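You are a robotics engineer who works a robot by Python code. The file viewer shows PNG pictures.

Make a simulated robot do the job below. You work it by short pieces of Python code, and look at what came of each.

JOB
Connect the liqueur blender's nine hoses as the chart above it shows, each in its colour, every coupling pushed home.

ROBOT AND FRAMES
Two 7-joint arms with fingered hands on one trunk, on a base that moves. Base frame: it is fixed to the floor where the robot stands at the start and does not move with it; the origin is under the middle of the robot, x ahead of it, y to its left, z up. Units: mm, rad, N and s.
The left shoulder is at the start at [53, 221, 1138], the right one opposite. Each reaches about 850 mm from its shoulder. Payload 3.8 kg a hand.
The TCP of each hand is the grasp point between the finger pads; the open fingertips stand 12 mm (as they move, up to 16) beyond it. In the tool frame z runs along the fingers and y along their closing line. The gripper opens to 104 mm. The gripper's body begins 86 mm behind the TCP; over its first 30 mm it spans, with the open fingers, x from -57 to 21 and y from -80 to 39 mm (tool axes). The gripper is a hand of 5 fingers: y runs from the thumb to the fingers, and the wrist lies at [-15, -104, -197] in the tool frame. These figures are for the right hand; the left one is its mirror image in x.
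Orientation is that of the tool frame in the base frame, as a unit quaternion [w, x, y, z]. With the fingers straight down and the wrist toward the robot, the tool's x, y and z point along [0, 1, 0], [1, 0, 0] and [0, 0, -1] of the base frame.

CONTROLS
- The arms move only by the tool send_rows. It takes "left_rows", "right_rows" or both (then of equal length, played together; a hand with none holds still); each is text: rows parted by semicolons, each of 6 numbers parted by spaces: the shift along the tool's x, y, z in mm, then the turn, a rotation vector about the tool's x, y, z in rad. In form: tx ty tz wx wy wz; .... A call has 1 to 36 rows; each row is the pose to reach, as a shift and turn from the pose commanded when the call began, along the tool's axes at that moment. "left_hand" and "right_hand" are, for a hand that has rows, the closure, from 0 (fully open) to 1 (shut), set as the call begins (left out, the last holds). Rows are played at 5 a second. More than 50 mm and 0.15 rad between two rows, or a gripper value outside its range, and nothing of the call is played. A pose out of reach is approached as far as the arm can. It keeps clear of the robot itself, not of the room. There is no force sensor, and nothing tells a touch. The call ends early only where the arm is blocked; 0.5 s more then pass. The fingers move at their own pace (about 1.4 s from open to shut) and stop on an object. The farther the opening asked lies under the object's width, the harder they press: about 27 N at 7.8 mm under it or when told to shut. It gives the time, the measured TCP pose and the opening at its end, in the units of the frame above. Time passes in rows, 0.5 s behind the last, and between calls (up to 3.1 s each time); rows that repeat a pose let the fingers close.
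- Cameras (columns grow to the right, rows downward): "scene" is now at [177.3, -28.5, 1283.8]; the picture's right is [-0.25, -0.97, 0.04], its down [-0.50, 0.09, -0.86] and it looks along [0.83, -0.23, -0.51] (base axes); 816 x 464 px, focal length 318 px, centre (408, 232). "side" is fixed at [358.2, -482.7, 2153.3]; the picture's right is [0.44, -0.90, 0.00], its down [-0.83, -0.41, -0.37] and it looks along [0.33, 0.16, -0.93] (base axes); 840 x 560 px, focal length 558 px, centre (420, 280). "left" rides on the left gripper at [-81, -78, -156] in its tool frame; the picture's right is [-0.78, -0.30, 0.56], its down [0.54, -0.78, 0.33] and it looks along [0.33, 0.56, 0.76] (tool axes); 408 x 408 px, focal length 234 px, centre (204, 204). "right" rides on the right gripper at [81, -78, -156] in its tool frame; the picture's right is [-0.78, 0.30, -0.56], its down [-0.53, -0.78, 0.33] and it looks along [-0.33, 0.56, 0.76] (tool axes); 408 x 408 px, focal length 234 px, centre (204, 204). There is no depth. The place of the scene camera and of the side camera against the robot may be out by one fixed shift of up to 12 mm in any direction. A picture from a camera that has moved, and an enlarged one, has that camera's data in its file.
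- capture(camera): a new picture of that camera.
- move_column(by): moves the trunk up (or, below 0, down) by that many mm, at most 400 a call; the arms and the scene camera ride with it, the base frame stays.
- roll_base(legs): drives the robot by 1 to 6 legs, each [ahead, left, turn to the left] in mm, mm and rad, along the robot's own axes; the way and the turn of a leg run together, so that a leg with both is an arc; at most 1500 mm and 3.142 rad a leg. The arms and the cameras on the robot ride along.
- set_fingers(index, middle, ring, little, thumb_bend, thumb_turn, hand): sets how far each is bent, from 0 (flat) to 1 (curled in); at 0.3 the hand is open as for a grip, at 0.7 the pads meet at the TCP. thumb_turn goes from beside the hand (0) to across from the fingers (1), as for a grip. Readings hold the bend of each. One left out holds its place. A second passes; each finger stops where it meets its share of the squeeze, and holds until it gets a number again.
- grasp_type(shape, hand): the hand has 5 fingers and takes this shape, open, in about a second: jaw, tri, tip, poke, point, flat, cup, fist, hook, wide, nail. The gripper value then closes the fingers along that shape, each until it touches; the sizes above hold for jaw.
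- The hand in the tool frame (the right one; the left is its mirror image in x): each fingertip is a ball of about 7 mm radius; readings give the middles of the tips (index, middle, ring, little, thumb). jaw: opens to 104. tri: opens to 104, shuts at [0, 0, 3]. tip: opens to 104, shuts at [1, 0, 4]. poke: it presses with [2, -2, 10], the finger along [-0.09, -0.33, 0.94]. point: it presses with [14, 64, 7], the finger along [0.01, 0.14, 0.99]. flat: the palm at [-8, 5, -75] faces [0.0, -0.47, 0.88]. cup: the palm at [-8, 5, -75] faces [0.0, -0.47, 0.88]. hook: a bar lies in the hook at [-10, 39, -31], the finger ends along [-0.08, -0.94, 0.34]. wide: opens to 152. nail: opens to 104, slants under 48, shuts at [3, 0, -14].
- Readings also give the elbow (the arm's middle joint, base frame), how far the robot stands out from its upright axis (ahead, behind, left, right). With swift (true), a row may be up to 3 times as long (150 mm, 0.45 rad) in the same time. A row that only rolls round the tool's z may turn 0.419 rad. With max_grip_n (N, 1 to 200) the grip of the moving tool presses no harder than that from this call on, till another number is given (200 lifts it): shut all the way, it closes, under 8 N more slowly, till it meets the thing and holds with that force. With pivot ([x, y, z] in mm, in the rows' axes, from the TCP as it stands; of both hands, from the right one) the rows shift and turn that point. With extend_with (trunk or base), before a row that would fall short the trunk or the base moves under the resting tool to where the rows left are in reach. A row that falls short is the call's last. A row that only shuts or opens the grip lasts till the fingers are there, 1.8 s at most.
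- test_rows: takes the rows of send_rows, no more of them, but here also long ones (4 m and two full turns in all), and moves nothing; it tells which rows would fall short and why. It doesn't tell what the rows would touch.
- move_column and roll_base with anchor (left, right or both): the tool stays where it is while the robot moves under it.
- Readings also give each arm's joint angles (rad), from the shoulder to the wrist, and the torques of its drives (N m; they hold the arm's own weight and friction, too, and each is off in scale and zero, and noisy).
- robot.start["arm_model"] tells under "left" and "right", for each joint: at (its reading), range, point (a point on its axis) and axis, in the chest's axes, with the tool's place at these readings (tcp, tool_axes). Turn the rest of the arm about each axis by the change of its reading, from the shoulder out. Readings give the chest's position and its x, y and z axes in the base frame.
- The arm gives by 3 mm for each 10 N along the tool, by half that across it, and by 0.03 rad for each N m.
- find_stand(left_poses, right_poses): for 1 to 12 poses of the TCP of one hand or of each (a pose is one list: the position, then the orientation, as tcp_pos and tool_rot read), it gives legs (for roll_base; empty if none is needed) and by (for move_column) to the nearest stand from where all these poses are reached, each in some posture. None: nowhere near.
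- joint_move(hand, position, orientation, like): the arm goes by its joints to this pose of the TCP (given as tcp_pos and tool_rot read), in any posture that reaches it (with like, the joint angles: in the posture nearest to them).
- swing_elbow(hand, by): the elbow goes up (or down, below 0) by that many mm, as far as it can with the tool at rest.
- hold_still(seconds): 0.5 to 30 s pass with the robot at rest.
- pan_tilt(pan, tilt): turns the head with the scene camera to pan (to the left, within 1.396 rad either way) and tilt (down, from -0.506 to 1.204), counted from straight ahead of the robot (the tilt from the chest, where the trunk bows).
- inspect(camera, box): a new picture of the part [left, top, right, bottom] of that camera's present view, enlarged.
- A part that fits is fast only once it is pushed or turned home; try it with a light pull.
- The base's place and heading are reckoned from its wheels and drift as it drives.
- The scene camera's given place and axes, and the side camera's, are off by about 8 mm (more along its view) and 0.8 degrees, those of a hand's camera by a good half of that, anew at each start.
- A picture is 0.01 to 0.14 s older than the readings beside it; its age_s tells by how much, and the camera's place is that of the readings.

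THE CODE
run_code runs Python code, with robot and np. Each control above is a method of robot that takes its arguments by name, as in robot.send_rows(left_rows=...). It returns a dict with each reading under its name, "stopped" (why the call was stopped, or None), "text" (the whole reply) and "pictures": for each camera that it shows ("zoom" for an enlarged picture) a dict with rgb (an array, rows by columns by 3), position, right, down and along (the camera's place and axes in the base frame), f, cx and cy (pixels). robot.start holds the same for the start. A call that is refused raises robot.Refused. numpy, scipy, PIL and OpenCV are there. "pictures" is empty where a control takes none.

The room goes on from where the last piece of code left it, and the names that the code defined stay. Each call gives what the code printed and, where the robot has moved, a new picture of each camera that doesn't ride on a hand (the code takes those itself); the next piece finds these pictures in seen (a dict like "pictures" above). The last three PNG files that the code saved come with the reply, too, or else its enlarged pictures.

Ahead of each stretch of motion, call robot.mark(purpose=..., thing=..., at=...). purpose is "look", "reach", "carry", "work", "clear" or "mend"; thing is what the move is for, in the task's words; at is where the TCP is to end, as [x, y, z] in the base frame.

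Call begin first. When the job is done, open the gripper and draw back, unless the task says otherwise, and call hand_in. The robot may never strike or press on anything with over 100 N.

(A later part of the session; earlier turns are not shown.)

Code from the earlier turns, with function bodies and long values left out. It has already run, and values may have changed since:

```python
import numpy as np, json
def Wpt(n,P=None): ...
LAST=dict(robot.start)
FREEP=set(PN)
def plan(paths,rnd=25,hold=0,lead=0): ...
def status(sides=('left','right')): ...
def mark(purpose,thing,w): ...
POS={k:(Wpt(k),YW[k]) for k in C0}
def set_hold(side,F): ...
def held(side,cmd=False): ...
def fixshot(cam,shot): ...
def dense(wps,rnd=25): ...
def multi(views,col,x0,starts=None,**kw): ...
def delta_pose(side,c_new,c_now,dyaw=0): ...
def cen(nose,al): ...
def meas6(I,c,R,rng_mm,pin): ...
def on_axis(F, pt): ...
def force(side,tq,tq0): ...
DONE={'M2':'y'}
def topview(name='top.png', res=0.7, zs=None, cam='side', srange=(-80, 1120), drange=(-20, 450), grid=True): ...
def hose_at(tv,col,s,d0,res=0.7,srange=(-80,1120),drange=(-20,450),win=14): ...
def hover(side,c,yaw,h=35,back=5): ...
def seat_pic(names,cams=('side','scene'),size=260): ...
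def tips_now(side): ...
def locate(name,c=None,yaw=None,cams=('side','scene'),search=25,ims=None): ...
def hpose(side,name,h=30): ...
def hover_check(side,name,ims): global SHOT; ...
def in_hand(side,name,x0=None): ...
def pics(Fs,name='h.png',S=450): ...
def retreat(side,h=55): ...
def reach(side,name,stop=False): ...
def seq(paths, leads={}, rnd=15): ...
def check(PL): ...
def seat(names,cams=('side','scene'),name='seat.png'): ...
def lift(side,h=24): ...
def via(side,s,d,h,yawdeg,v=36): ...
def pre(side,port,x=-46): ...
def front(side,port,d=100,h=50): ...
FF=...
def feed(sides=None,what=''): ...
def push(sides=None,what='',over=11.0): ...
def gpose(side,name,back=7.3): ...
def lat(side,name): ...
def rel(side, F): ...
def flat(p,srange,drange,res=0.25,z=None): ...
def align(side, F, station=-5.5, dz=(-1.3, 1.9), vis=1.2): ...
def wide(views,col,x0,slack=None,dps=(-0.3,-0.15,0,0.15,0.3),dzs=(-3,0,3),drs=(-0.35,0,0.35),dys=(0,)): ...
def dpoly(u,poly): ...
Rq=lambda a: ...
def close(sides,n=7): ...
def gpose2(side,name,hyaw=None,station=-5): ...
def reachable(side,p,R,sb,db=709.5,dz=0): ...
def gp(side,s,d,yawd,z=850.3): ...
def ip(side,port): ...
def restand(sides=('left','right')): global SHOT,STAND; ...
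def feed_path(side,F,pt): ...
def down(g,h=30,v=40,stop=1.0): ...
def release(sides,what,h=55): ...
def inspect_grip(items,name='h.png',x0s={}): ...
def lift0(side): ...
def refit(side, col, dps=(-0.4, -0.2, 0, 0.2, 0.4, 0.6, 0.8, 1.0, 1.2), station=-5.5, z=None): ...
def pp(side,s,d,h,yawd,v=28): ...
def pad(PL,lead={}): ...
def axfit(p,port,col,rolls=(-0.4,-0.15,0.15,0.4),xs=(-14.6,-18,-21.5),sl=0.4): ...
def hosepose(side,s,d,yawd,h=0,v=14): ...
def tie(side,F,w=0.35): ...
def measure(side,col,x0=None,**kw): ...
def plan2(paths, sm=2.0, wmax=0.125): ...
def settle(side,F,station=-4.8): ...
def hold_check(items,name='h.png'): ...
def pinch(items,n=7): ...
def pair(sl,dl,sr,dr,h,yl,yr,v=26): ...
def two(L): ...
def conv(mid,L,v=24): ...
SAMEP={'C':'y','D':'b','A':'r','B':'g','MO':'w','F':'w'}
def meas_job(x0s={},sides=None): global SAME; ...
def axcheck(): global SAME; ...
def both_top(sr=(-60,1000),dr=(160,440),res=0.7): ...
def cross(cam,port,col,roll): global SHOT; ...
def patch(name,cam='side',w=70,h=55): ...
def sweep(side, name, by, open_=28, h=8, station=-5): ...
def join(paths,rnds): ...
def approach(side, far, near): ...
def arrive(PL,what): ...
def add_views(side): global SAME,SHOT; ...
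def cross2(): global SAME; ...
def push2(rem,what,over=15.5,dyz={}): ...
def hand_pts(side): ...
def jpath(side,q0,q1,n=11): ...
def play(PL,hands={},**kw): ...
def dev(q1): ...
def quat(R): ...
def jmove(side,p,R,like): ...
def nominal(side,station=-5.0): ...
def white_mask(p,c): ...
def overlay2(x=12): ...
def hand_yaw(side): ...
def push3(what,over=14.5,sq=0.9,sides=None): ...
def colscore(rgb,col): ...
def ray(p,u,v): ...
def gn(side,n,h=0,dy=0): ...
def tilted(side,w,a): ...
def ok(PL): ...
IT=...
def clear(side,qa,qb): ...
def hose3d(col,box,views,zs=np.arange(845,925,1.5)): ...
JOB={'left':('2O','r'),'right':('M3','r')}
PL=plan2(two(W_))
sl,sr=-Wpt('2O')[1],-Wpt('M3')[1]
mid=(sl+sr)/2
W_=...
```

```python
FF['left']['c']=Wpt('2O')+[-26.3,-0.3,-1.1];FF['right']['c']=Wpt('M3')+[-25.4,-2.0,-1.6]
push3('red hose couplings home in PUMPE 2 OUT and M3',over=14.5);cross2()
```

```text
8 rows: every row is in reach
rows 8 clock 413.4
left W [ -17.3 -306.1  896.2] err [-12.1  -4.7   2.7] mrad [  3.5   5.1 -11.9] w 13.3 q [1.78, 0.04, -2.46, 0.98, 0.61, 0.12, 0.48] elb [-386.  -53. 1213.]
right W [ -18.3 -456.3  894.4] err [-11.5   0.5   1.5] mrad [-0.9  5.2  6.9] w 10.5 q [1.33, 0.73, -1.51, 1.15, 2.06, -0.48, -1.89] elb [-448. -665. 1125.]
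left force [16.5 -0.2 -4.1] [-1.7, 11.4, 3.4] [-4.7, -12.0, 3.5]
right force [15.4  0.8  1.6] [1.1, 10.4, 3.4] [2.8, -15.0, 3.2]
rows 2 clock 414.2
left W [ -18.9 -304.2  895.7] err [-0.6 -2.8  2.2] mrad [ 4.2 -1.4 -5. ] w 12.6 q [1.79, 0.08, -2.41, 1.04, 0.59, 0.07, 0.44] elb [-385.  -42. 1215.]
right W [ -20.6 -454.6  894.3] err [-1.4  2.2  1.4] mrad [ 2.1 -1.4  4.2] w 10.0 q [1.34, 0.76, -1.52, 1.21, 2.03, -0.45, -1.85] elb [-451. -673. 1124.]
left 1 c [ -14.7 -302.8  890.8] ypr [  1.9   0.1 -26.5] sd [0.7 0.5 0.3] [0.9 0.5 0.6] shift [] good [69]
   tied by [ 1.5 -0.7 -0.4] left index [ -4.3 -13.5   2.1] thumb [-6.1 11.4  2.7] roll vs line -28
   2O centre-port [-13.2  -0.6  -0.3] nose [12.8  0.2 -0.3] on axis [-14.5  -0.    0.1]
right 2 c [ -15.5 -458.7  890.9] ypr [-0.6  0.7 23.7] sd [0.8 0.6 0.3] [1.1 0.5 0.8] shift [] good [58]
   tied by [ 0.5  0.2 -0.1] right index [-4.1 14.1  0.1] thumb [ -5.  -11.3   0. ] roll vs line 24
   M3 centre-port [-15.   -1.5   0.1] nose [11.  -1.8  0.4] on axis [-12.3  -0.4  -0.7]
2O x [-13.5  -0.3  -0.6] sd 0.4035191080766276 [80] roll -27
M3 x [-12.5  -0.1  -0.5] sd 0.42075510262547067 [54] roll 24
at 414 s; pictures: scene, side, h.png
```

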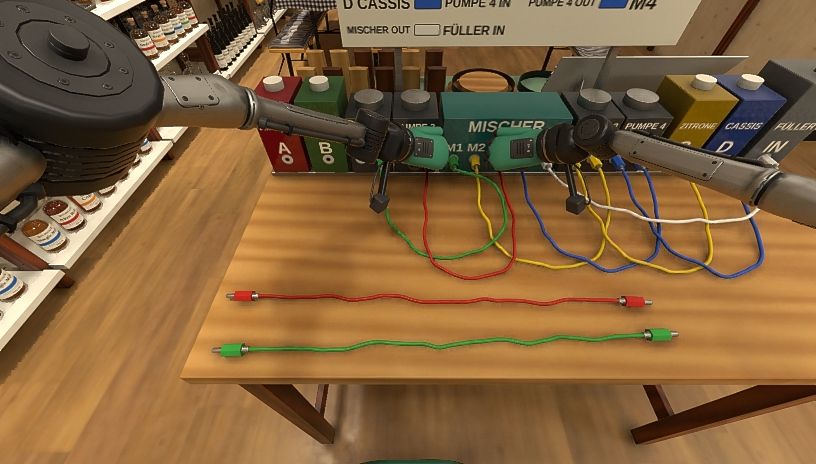

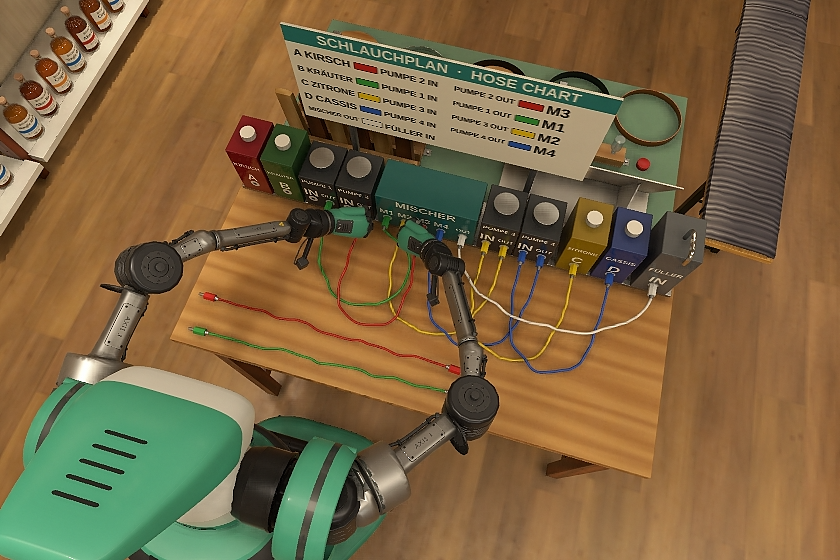

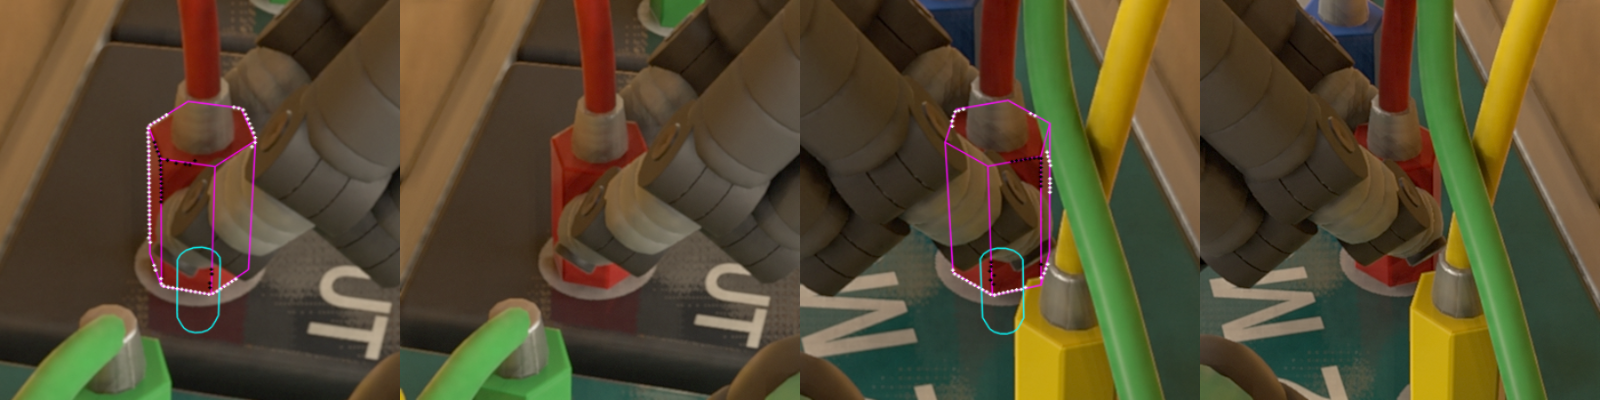

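```python
for n in('2O','M3'): DONE[n]='r';FREEP.discard(n)
release(['left','right'],'red hose couplings',h=58)
ims=[];locate('r2L',ims=ims);locate('r2R',ims=ims)
gL=gpose2('left','r2L');gR=gpose2('right','r2R')
wl=[pp('left',130,205,85,52,48)]+down(gL);wr=[pp('right',570,225,85,-55,45)]+down(gR)
PL=pad({'left':plan({'left':wl},25)['left'],'right':plan({'right':wr},25)['right']});check(PL)
o=seat(['2O','M3'])
```

```text
rows 8 clock 417.2
left W [ -85.1 -288.6  951.6] err [-1.8 -2.2  0.1] mrad [-0.3 -0.6  2.4] w 31.3 q [1.98, 0.3, -2.26, 1.58, 0.59, -0.41, 0.51] elb [-399.   15. 1264.]
right W [ -84.4 -472.6  950.3] err [-0.2 -0.9 -0.6] mrad [ 0.4  1.  -4.7] w 28.9 q [1.75, 1.01, -1.95, 1.73, 1.17, -0.32, -0.64] elb [-492. -725. 1200.]
r2L side [-313.9    3.7  848.9] 90.0 [175]
r2L scene [-313.1    2.1  848.9] 89.9 [177]
r2R side [-324.3 -628.   848.9] -93.8 [182]
r2R scene [-323.  -630.3  848.9] -93.8 [178]
17 rows: every row is in reach
{('2O', 'side'): (-14.6, 142), ('M3', 'side'): (-14.2, 126), ('2O', 'scene'): (-13.9, 48), ('M3', 'scene'): (-12.5, 110)}
at 417 s; pictures: scene, side, seat.png
```

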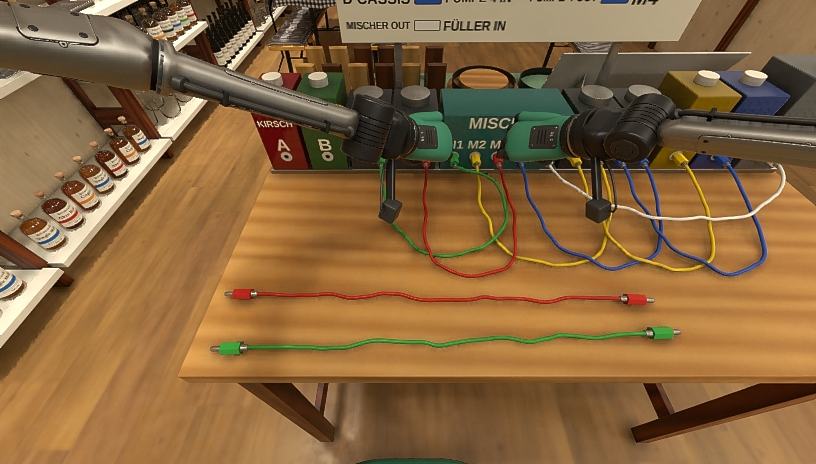

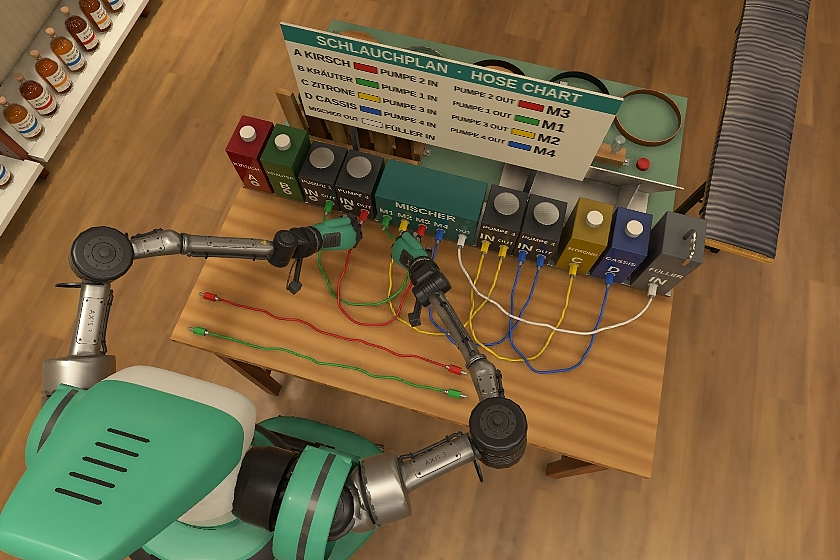

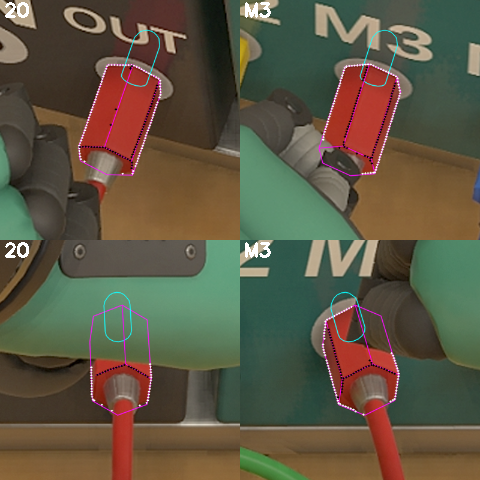

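```python
import inspect as _i
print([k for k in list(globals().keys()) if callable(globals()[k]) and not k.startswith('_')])
print(POS)
print(DONE, FREEP)
print(type(PL), {k:len(v) for k,v in PL.items()} if isinstance(PL,dict) else len(PL))
print(gL,gR)
print(status())
```

```text
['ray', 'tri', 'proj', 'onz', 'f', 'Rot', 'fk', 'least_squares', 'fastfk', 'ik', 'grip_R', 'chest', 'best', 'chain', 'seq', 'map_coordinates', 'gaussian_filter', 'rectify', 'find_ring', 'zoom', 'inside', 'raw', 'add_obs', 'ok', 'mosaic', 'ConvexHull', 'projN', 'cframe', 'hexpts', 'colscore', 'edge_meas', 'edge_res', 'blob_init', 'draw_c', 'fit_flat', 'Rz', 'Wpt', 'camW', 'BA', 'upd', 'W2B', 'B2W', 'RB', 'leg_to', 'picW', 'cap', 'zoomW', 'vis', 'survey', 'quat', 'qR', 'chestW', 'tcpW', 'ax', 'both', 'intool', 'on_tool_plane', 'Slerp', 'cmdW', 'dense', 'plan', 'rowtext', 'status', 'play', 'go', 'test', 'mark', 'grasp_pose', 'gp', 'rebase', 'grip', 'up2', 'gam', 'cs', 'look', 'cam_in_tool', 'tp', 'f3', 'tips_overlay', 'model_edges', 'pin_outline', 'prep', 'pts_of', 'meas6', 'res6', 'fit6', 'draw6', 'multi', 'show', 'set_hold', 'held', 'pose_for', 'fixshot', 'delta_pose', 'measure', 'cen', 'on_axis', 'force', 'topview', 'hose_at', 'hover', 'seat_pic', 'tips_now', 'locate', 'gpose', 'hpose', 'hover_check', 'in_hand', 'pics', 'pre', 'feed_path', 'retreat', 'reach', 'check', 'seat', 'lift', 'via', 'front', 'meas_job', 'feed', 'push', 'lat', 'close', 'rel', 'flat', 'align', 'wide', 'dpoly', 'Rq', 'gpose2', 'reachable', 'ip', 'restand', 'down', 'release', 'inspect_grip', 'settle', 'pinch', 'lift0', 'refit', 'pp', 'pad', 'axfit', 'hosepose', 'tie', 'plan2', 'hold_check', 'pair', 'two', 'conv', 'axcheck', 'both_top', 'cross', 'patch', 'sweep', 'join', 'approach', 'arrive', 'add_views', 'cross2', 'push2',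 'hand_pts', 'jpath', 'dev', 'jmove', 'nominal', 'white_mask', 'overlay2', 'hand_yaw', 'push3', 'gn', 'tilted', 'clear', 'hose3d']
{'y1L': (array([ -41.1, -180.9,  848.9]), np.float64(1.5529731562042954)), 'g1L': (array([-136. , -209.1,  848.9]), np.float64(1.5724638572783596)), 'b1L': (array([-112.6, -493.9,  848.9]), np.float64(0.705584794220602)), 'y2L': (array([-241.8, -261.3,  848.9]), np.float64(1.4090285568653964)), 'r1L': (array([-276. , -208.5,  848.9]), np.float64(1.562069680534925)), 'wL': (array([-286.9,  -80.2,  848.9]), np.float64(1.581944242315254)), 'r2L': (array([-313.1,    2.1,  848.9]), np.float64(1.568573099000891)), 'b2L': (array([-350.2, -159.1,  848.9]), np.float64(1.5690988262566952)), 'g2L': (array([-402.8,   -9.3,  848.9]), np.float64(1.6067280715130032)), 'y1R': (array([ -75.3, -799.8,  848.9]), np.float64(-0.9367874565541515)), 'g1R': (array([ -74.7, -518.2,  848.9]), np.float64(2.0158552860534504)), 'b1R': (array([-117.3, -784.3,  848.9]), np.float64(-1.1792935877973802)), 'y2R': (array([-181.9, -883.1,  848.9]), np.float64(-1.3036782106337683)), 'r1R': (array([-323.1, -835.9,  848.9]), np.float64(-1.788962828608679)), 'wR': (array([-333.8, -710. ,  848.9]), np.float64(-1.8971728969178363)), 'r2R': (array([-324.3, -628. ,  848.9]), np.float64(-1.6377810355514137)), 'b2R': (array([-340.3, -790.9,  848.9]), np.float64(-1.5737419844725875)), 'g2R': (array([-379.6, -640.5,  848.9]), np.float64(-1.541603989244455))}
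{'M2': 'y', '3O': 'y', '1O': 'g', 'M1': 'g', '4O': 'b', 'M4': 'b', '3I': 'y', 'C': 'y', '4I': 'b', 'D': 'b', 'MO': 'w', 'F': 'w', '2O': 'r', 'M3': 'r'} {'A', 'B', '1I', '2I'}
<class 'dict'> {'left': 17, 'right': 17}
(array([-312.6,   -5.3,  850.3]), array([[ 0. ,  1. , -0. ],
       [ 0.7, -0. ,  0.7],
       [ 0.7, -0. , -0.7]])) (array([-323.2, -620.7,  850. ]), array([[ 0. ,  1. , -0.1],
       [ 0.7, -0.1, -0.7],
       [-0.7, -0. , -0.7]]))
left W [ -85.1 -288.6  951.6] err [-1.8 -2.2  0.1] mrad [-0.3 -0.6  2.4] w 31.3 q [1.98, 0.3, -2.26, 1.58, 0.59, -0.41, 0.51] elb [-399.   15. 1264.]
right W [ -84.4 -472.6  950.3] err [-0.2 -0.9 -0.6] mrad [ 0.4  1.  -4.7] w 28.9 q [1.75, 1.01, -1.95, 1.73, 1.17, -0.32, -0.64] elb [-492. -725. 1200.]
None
at 417 s; pictures: none, as the robot has not moved
```

```python
import types
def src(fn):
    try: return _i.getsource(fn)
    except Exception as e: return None
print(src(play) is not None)
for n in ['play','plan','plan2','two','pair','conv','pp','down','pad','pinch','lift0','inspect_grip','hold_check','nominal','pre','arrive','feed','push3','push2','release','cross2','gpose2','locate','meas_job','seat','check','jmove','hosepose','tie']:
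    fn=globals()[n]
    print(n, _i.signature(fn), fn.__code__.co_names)
```

```text
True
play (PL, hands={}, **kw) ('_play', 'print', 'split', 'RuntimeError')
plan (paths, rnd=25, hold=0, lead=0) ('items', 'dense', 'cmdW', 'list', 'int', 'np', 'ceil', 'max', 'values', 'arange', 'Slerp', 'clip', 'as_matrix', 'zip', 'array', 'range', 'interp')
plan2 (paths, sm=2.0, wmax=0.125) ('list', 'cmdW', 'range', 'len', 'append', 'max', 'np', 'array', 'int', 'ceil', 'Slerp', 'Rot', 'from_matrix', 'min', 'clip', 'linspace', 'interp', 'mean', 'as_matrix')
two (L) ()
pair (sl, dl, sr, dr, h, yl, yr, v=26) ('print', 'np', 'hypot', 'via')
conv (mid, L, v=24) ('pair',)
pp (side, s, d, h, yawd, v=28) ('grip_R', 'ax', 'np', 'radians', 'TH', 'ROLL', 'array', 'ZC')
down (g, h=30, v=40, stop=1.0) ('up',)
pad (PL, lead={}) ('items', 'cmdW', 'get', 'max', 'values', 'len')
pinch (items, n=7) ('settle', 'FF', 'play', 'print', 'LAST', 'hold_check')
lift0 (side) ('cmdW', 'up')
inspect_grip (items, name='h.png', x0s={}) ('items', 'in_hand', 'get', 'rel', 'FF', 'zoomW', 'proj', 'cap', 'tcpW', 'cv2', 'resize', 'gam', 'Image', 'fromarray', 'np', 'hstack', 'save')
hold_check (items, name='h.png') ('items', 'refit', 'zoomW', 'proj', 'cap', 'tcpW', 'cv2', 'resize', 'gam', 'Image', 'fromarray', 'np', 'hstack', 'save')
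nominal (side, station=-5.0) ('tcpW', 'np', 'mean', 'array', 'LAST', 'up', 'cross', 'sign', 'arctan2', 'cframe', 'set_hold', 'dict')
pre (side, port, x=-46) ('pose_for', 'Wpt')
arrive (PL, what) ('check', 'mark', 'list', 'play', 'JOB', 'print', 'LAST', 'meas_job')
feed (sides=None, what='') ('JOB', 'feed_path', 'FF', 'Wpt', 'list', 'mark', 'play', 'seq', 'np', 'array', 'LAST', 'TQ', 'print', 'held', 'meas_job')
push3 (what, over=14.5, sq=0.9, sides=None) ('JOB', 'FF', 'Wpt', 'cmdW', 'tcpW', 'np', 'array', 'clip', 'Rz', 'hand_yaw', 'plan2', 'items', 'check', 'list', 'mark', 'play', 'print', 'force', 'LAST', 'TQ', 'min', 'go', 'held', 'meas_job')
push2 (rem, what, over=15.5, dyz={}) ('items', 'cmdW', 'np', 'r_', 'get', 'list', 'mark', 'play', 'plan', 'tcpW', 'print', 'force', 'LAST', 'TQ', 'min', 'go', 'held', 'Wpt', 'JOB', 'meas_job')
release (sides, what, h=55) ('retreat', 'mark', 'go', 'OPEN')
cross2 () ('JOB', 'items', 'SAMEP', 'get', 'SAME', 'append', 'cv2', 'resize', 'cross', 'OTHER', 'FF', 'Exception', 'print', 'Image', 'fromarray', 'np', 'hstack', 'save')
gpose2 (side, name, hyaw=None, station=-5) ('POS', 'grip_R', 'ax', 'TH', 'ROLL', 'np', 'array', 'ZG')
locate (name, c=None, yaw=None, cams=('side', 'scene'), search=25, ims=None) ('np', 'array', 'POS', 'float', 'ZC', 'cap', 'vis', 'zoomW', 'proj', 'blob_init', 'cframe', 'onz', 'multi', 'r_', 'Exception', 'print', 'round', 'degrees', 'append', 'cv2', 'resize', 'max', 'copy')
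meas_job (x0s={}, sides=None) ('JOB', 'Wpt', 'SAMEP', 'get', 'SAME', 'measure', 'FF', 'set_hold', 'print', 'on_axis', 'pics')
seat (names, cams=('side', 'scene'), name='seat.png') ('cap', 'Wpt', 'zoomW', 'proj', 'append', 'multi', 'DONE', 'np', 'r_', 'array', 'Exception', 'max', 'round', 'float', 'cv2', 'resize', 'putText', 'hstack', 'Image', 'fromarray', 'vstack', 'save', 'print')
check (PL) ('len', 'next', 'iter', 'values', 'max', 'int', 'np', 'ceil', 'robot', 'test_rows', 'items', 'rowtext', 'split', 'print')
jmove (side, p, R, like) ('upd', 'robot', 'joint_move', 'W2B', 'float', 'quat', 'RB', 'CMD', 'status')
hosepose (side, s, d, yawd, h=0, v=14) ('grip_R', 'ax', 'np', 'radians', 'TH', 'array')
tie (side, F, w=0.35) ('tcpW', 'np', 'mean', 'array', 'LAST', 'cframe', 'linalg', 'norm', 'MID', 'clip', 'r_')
at 417 s; pictures: none, as the robot has not moved
```

```python
if check(PL):
    mark('reach','red hose couplings',gL[0]);play(PL);IT={'left':'r2L','right':'r2R'};inspect_grip(IT)
```

```text
17 rows: every row is in reach
rows 17 clock 421.1
left W [-314.4   -7.6  850.9] err [-1.9 -2.3 -0.4] mrad [ 2.8 -1.9 -0.3] w 31.3 q [1.7, 0.72, -2.29, 2.17, 0.52, -1.76, 1.38] elb [-443.  127. 1189.]
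right W [-322.7 -619.7  850.5] err [ 0.5  1.  -0.5] mrad [ 2.9  0.4 -3. ] w 28.8 q [1.21, 1.17, -1.78, 2.23, 0.19, -1.73, 1.04] elb [-547. -748. 1131.]
c [-313.     1.2  849.6] ypr [89.7  0.1  0.5] sd [0.2 0.5 0.1] [0.2 0.2 0.6] shift [] good [106]
   in tool [5.  1.4 7.3]
left index [ -5.1 -20.7  -2.7] thumb [-6.3 23.4 -0.2] roll vs line -3
c [-324.2 -630.   849.1] ypr [-93.5   0.1   0.6] sd [0.2 0.5 0.1] [0.2 0.2 0.6] shift [] good [105]
   in tool [-6.  -0.7  8.6]
right index [-7.  23.5 -2.8] thumb [ -8.4 -21.9  -0. ] roll vs line 4
at 421 s; pictures: scene, side, h.png
```

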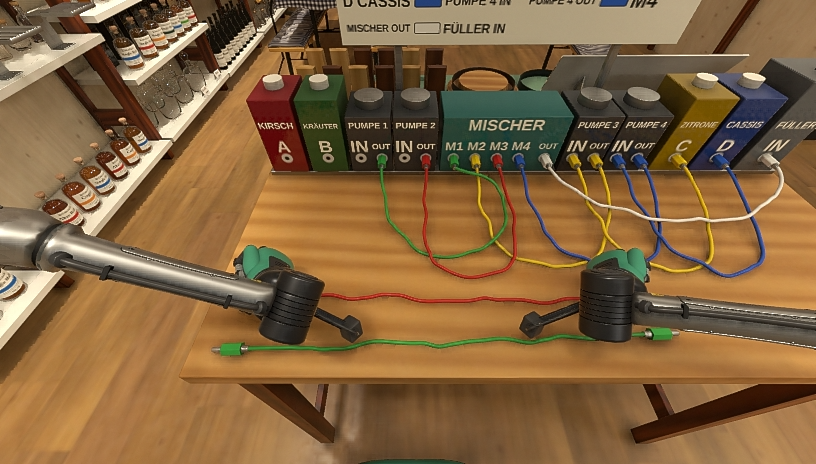

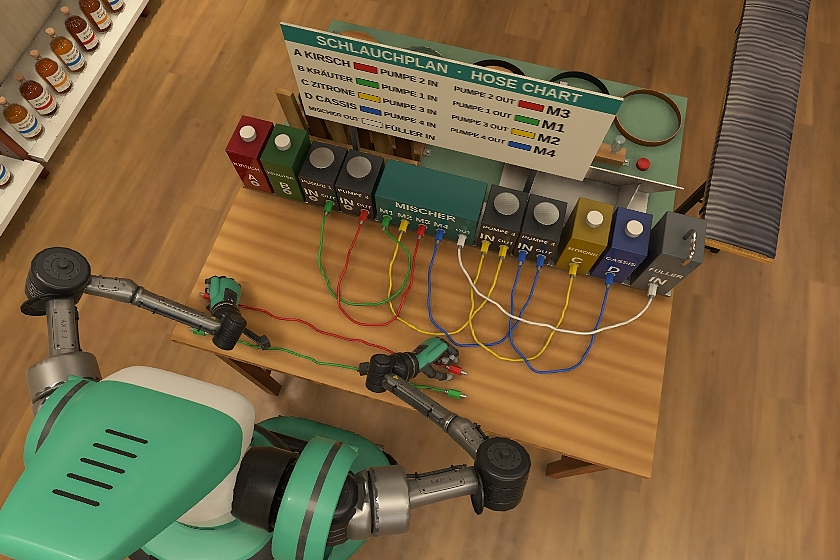

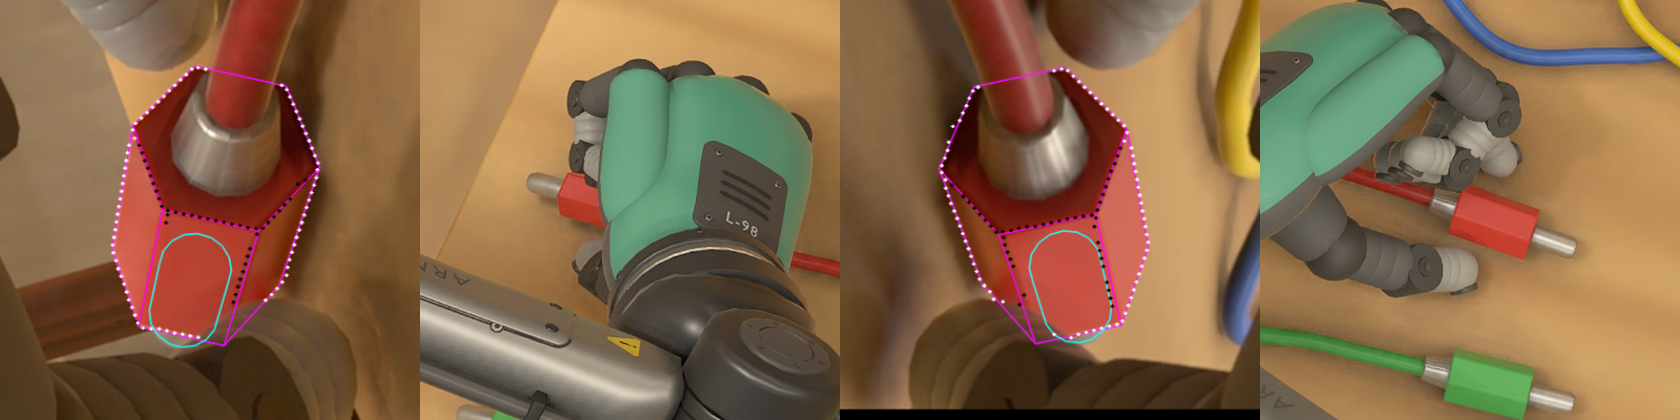

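```python
mark('reach','red hose couplings',gL[0]);pinch(IT);JOB={'left':('A','r'),'right':('2I','r')}
print(Wpt('A'),Wpt('2I'),SAMEP)
```

```text
left trim [1.  0.5 0.9]
right trim [-0.6 -1.4  0.6]
rows 7 clock 422.9
left W [-313.    -6.1  853.3] err [-1.4 -1.3  1.1] mrad [ 2.8 -1.9 -0.3] w 15.2 q [1.72, 0.71, -2.3, 2.17, 0.53, -1.74, 1.39] elb [-444.  124. 1194.]
right W [-323.9 -620.6  851.7] err [-0.1  1.5  0.1] mrad [ 1.9  3.  -1. ] w 15.6 q [1.21, 1.17, -1.78, 2.23, 0.19, -1.73, 1.04] elb [-550. -749. 1136.]
left [-0.6, 13.0, 3.9] [-0.3, -16.2, 3.2]
right [1.1, 13.0, 3.3] [0.3, -16.7, 2.9]
c [-315.     2.1  849. ] ypr [89.9  0.3 -3.5] sd [0.3 0.6 0.2] [0.5 0.2 0.5] shift [] good [82]
left index [ -5.8 -14.9   0.7] thumb [-6.  14.3  2.6] roll vs line -7
c [-326.3 -630.2  850. ] ypr [-92.    0.3   7. ] sd [0.3 0.7 0.2] [0.5 0.2 0.6] shift [] good [71]
right index [-7.6 14.8 -1.9] thumb [ -8.3 -14.8   0.3] roll vs line 11
[  0.    0.  890.7] [   0.  -256.7  890.7] {'C': 'y', 'D': 'b', 'A': 'r', 'B': 'g'}
at 423 s; pictures: scene, side, h.png
```

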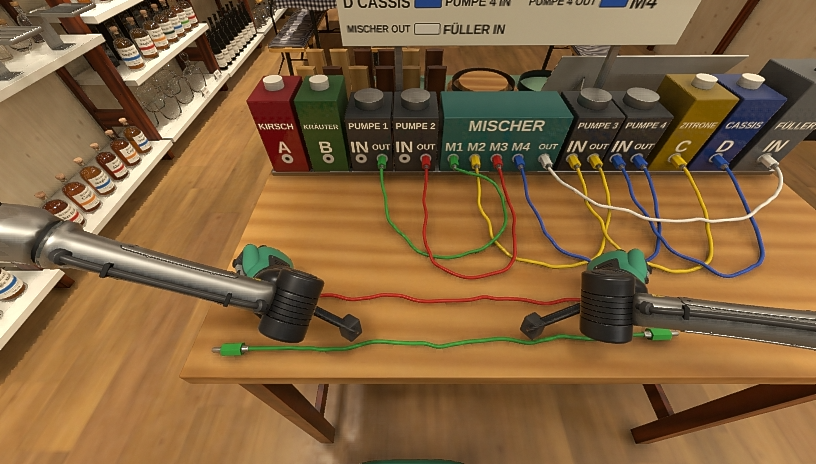

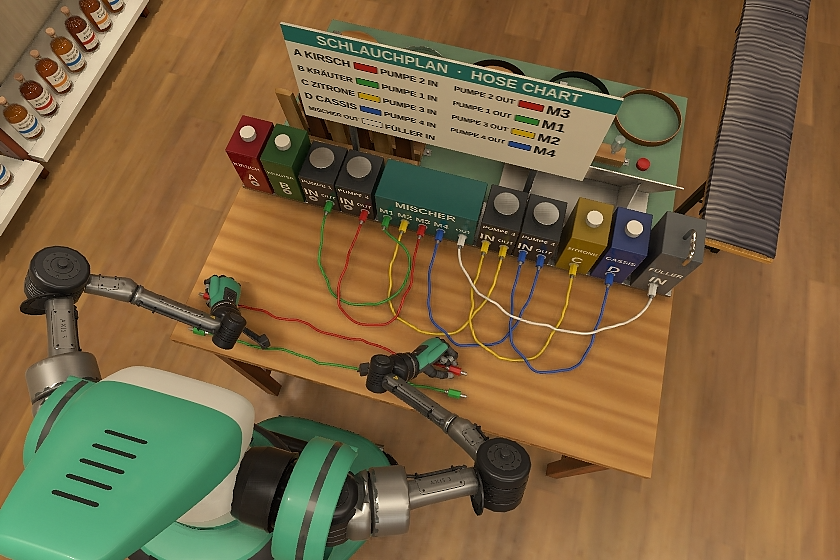

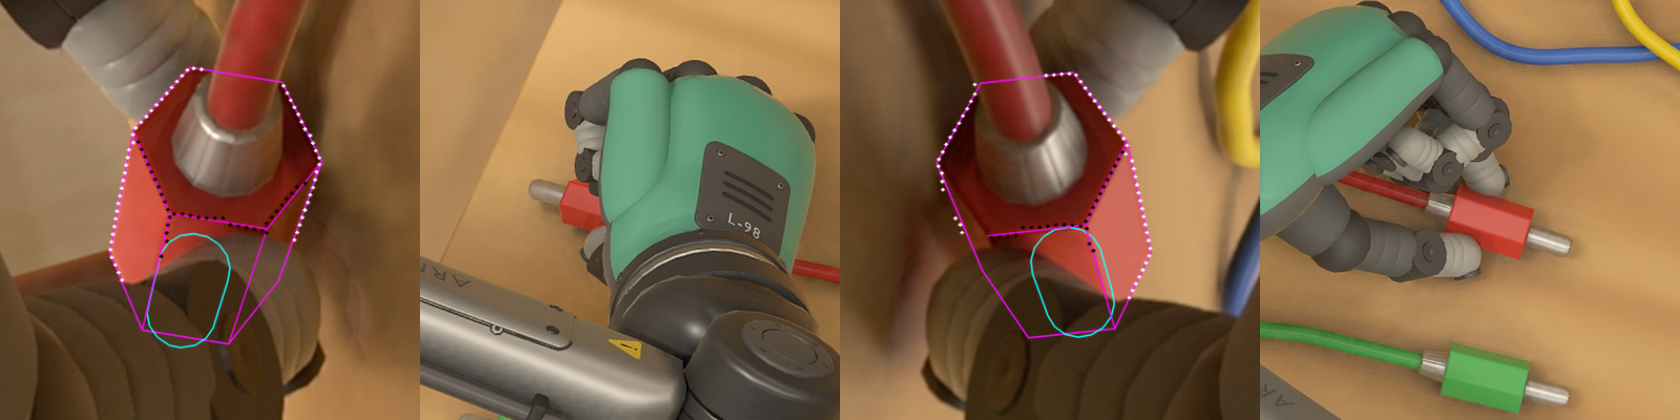

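```python
W_=[(lift0('left'),lift0('right')),pair(-6,300,620,308,38,89,-90,16),pair(-34,255,590,259,72,84,-84,22)]
PL=plan2(two(W_))
if check(PL):
    mark('carry','red hose',PL['left'][-1][0]);play(PL);hold_check(IT)
    for s in IT: print(s,LAST[s+'_fingertips'][0],LAST[s+'_fingertips'][4])
    print('span',np.linalg.norm(FF['left']['c']-FF['right']['c']))
```

```text
span 626; span 624; 8 rows: every row is in reach
rows 8 clock 425.0
left W [-256.1   23.6  925.6] err [-2.3 -2.   0.4] mrad [ 2.2 -6.3  3.5] w 15.8 q [1.83, 0.94, -2.17, 2.19, 0.5, -1.61, 1.03] elb [-488.  172. 1217.]
right W [-257.3 -580.5  923.1] err [ 0.8 -0.4  0.5] mrad [-2.4 -3.3  2.8] w 15.8 q [1.38, 1.08, -1.69, 2.2, 0.33, -1.71, 0.83] elb [-516. -738. 1148.]
c [-253.7   34.1  922.9] ypr [85.8  3.7 -4.1] sd [0.4 0.6 0.2] [0.5 0.2 0.6] shift [] good [74]
left index [ -8.6 -11.3  -0.3] thumb [-9.2 17.6  1.9] roll vs line -8
c [-259.5 -589.7  921.4] ypr [-84.2   7.5   9.9] sd [0.4 0.7 0.2] [0.4 0.2 0.5] shift [] good [79]
right index [-7.1 15.9 -1. ] thumb [ -7.3 -13.7   1.1] roll vs line 14
left [-0.6, 13.0, 3.9] [-0.9, -16.0, 2.0]
right [1.1, 13.0, 3.3] [0.3, -16.7, 2.9]
span 623.8748147881835
at 426 s; pictures: scene, side, h.png
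```

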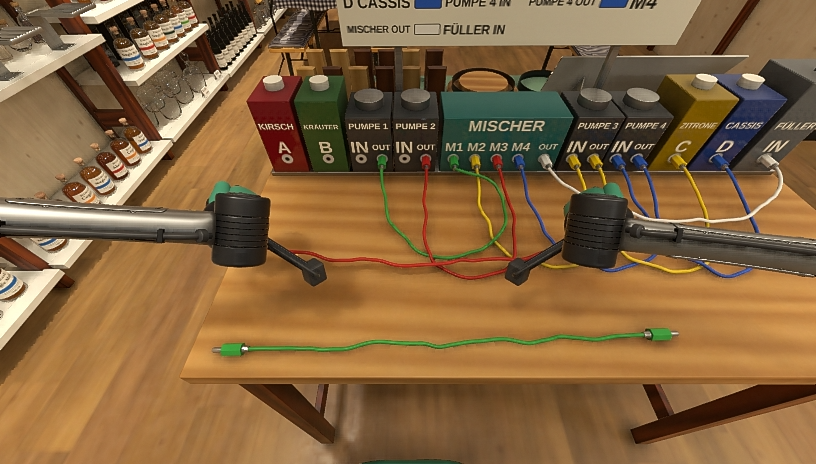

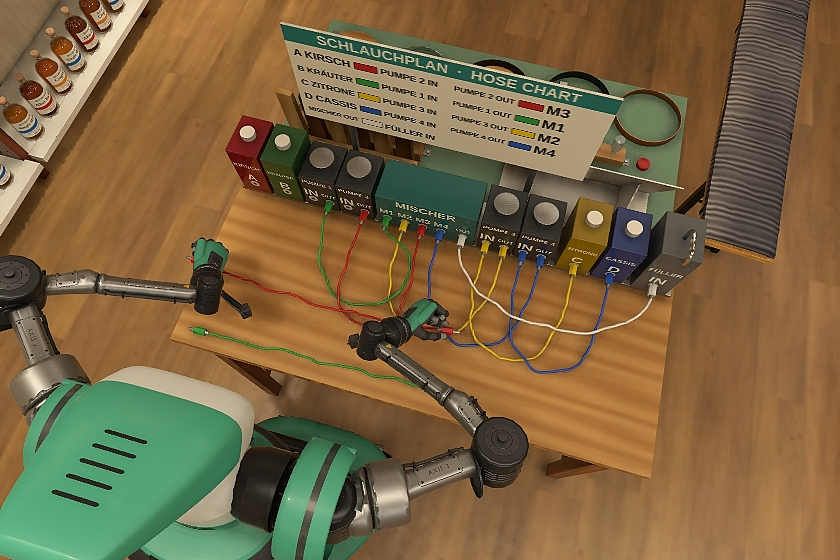

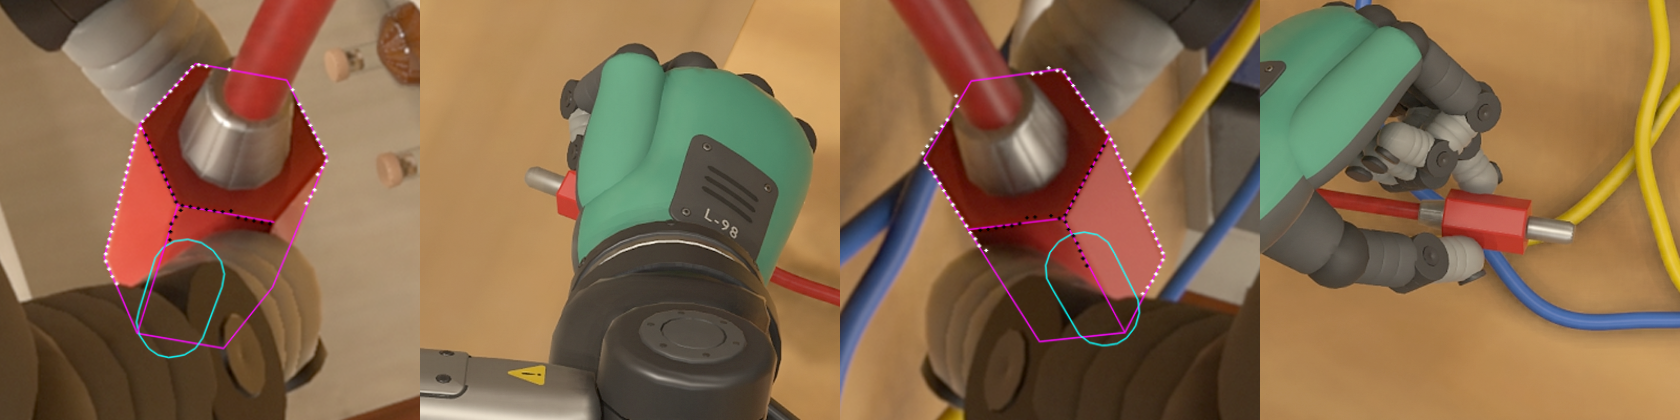

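```python
nominal('left',-6.5)
W_=[pair(-68,205,554,207,88,79,-79,28),pair(-100,160,522,160,86,74,-74,34),
    pair(-102,124,454,124,66,62,-62,24),pair(-80,96,376,96,60,46,-46,24),pair(-35,76,295,76,56,24,-24,24),pair(0,60,257,60,46,1,-1,24),(pre('left','A'),pre('right','2I'))]
PL=plan2(two(W_));print(check(PL))
for s in PL:
    print(s,[np.round(p[0]).tolist() for p in PL[s][::3]])
```

```text
span 622; span 622; span 556; span 456; span 330; span 257; 20 rows: every row is in reach
True
left [[-234.0, 40.0, 931.0], [-169.0, 85.0, 936.0], [-133.0, 93.0, 921.0], [-109.0, 80.0, 913.0], [-91.0, 51.0, 909.0], [-77.0, 18.0, 903.0], [-58.0, -2.0, 893.0]]
right [[-237.0, -566.0, 929.0], [-168.0, -516.0, 936.0], [-132.0, -457.0, 920.0], [-108.0, -393.0, 913.0], [-91.0, -327.0, 909.0], [-78.0, -275.0, 903.0], [-59.0, -254.0, 893.0]]
at 426 s; pictures: scene, side
```

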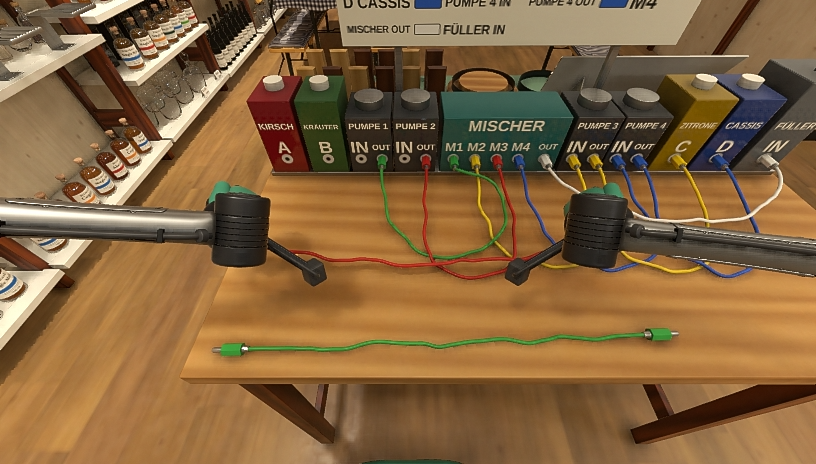

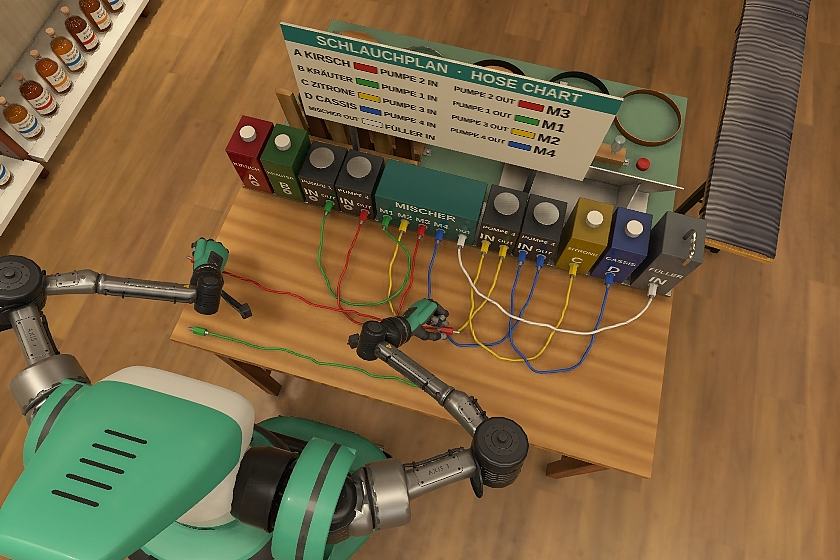

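```python
arrive(PL,'red hose to A and PUMPE 2 IN')
```

```text
20 rows: every row is in reach
rows 20 clock 430.0
left W [-55.9  -4.6 892.2] err [-1.8 -3.   0.5] mrad [2.1 0.4 4.5] w 15.7 q [1.9, 0.78, -2.48, 1.3, 0.38, 0.4, 0.24] elb [-459.  145. 1226.]
right W [ -54.9 -254.2  892.4] err [-0.  -0.6  1. ] mrad [ 1.2 -3.1 -3.8] w 14.8 q [1.61, 0.39, -1.97, 1.33, 0.88, -0.26, -0.27] elb [-394. -575. 1172.]
left [-0.6, 13.0, 3.9] [-0.9, -15.5, 3.4]
right [1.1, 13.0, 3.3] [0.0, -16.2, 3.2]
left 1 c [-52.1  -0.1 889. ] ypr [-1.6  4.2 -6.2] sd [0.7 0.3 0.2] [0.4 0.3 0.6] shift [] good [73]
   tied by [ 3.1 -1.3 -0.9] left index [ -3.9 -16.1   0.7] thumb [-5.2 12.3  2.3] roll vs line -9
   with side c [-47.4  -1.5 888.2] ypr [ 0.6  5.5 -4.2] sd [0.3 0.1 0.1] [0.3 0.3 0.6] shift [-0.1 -0.1] good [65, 46]
   A centre-port [-47.4  -1.5  -2.5] nose [-21.5  -1.2  -0. ] on axis [-52.7   0.7  -1. ]
right 2 c [ -47.6 -255.2  891.2] ypr [-0.5 12.7 14.4] sd [0.7 0.3 0.2] [0.3 0.3 0.4] shift [] good [78]
   tied by [-1.7 -0.6  0.4] right index [-4.2 14.4 -1.9] thumb [ -3.7 -14.7   0.1] roll vs line 18
   with side c [ -47.7 -255.3  891.3] ypr [-0.7 12.8 14.3] sd [0.3 0.1 0.1] [0.2 0.3 0.4] shift [-0.8 -0. ] good [76, 112]
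   2I centre-port [-47.7   1.5   0.6] nose [-22.4   1.1   6.3] on axis [-49.7   0.7   1.1]
at 430 s; pictures: scene, side, side_left.png, side_right.png, h.png
```

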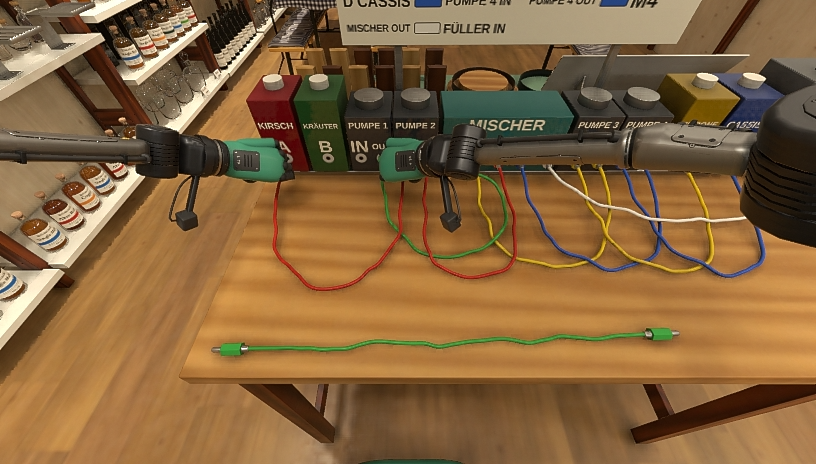

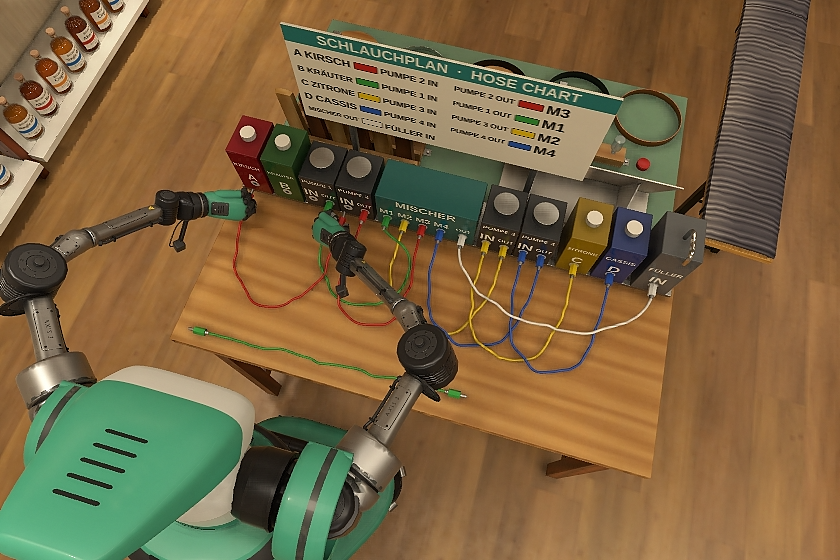

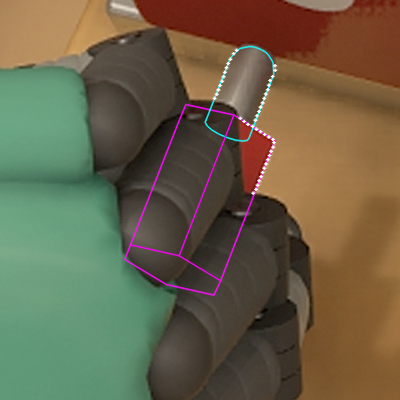

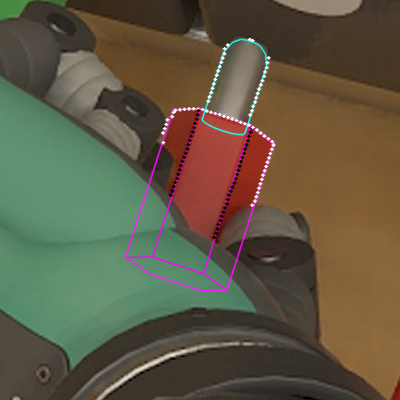

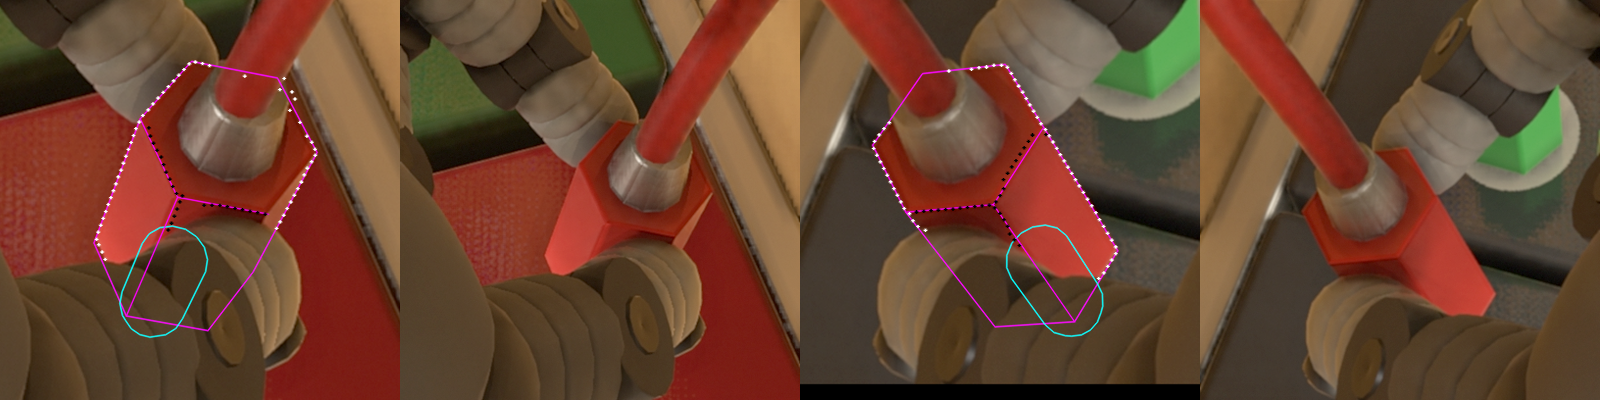

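```python
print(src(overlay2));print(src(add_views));overlay2()
```

```text
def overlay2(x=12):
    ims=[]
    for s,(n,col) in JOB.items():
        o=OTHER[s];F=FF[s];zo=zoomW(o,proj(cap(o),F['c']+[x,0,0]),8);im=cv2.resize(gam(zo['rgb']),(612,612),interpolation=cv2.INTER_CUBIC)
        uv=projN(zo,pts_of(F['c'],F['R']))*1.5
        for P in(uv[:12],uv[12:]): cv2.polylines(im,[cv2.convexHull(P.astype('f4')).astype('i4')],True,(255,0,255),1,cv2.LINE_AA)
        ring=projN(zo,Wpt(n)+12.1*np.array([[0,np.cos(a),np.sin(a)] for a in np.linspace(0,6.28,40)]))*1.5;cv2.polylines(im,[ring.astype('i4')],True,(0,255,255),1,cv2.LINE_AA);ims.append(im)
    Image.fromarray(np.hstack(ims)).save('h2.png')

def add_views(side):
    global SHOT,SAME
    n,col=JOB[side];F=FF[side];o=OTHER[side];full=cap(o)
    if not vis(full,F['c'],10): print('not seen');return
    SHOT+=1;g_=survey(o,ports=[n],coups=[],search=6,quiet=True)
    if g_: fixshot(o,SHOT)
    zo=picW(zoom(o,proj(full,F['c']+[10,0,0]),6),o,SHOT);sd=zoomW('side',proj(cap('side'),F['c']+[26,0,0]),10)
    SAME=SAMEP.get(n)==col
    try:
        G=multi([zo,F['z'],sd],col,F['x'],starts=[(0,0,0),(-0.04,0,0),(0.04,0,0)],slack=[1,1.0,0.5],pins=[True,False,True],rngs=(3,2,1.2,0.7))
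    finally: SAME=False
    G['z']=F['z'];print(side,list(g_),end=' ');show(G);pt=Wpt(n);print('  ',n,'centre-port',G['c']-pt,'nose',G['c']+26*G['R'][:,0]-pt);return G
at 430 s; pictures: h2.png
```

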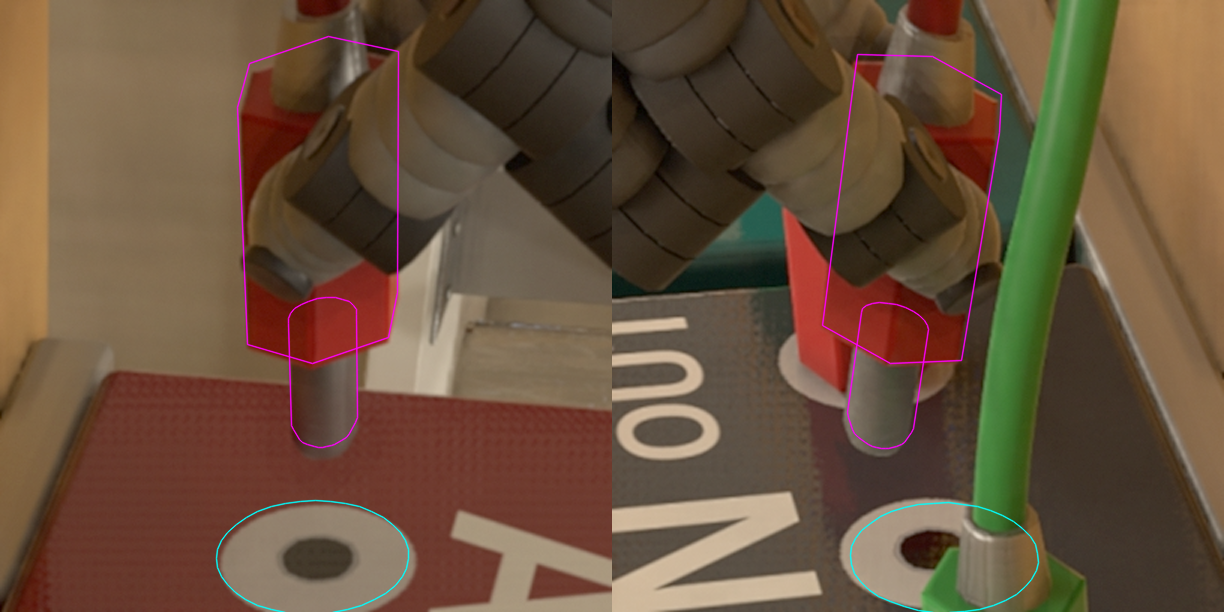

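```python
feed(what='red couplings into A and PUMPE 2 IN')
```

```text
rows 7 clock 432.0
left W [-33.9  -2.5 893. ] err [-3.7 -2.4  0. ] mrad [-0.1  3.5  1.2] w 15.8 q [1.81, 0.74, -2.37, 1.14, 0.22, 0.47, 0.37] elb [-449.  130. 1212.]
right W [ -29.7 -254.2  891.4] err [0.5 0.9 0.6] mrad [ 1.8  5.3 -1.4] w 14.9 q [1.76, 0.23, -2.27, 1.17, 1.28, -0.04, -0.39] elb [-385. -533. 1209.]
left [-2.3, 13.1, 4.1] [-2.1, -15.5, 3.3]
right [1.2, 11.8, 4.3] [1.6, -15.5, 2.7]
left 1 c [-26.6   0.5 888.8] ypr [-1.1  4.  -4.8] sd [0.6 0.3 0.2] [0.4 0.3 0.6] shift [] good [77]
   tied by [ 1.7 -0.7 -0.5] left index [ -7.4 -15.3   0.2] thumb [-8.  13.3  2.2] roll vs line -9
   A centre-port [-24.9  -0.2  -2.4] nose [ 1.  -0.7 -0.6] on axis [-27.9   1.1  -1.5]
right 1 c [ -25.5 -254.9  887.9] ypr [-3.2  4.9 19.4] sd [0.6 0.3 0.2] [0.4 0.2 0.6] shift [] good [81]
   tied by [-1.9 -0.8  0.5] right index [-0.6 13.  -1.3] thumb [ -0.7 -14.3   0.6] roll vs line 24
   2I centre-port [-27.5   1.1  -2.2] nose [-1.6 -0.3 -0. ] on axis [-31.9  -0.7  -1. ]
at 432 s; pictures: scene, side, h.png
```

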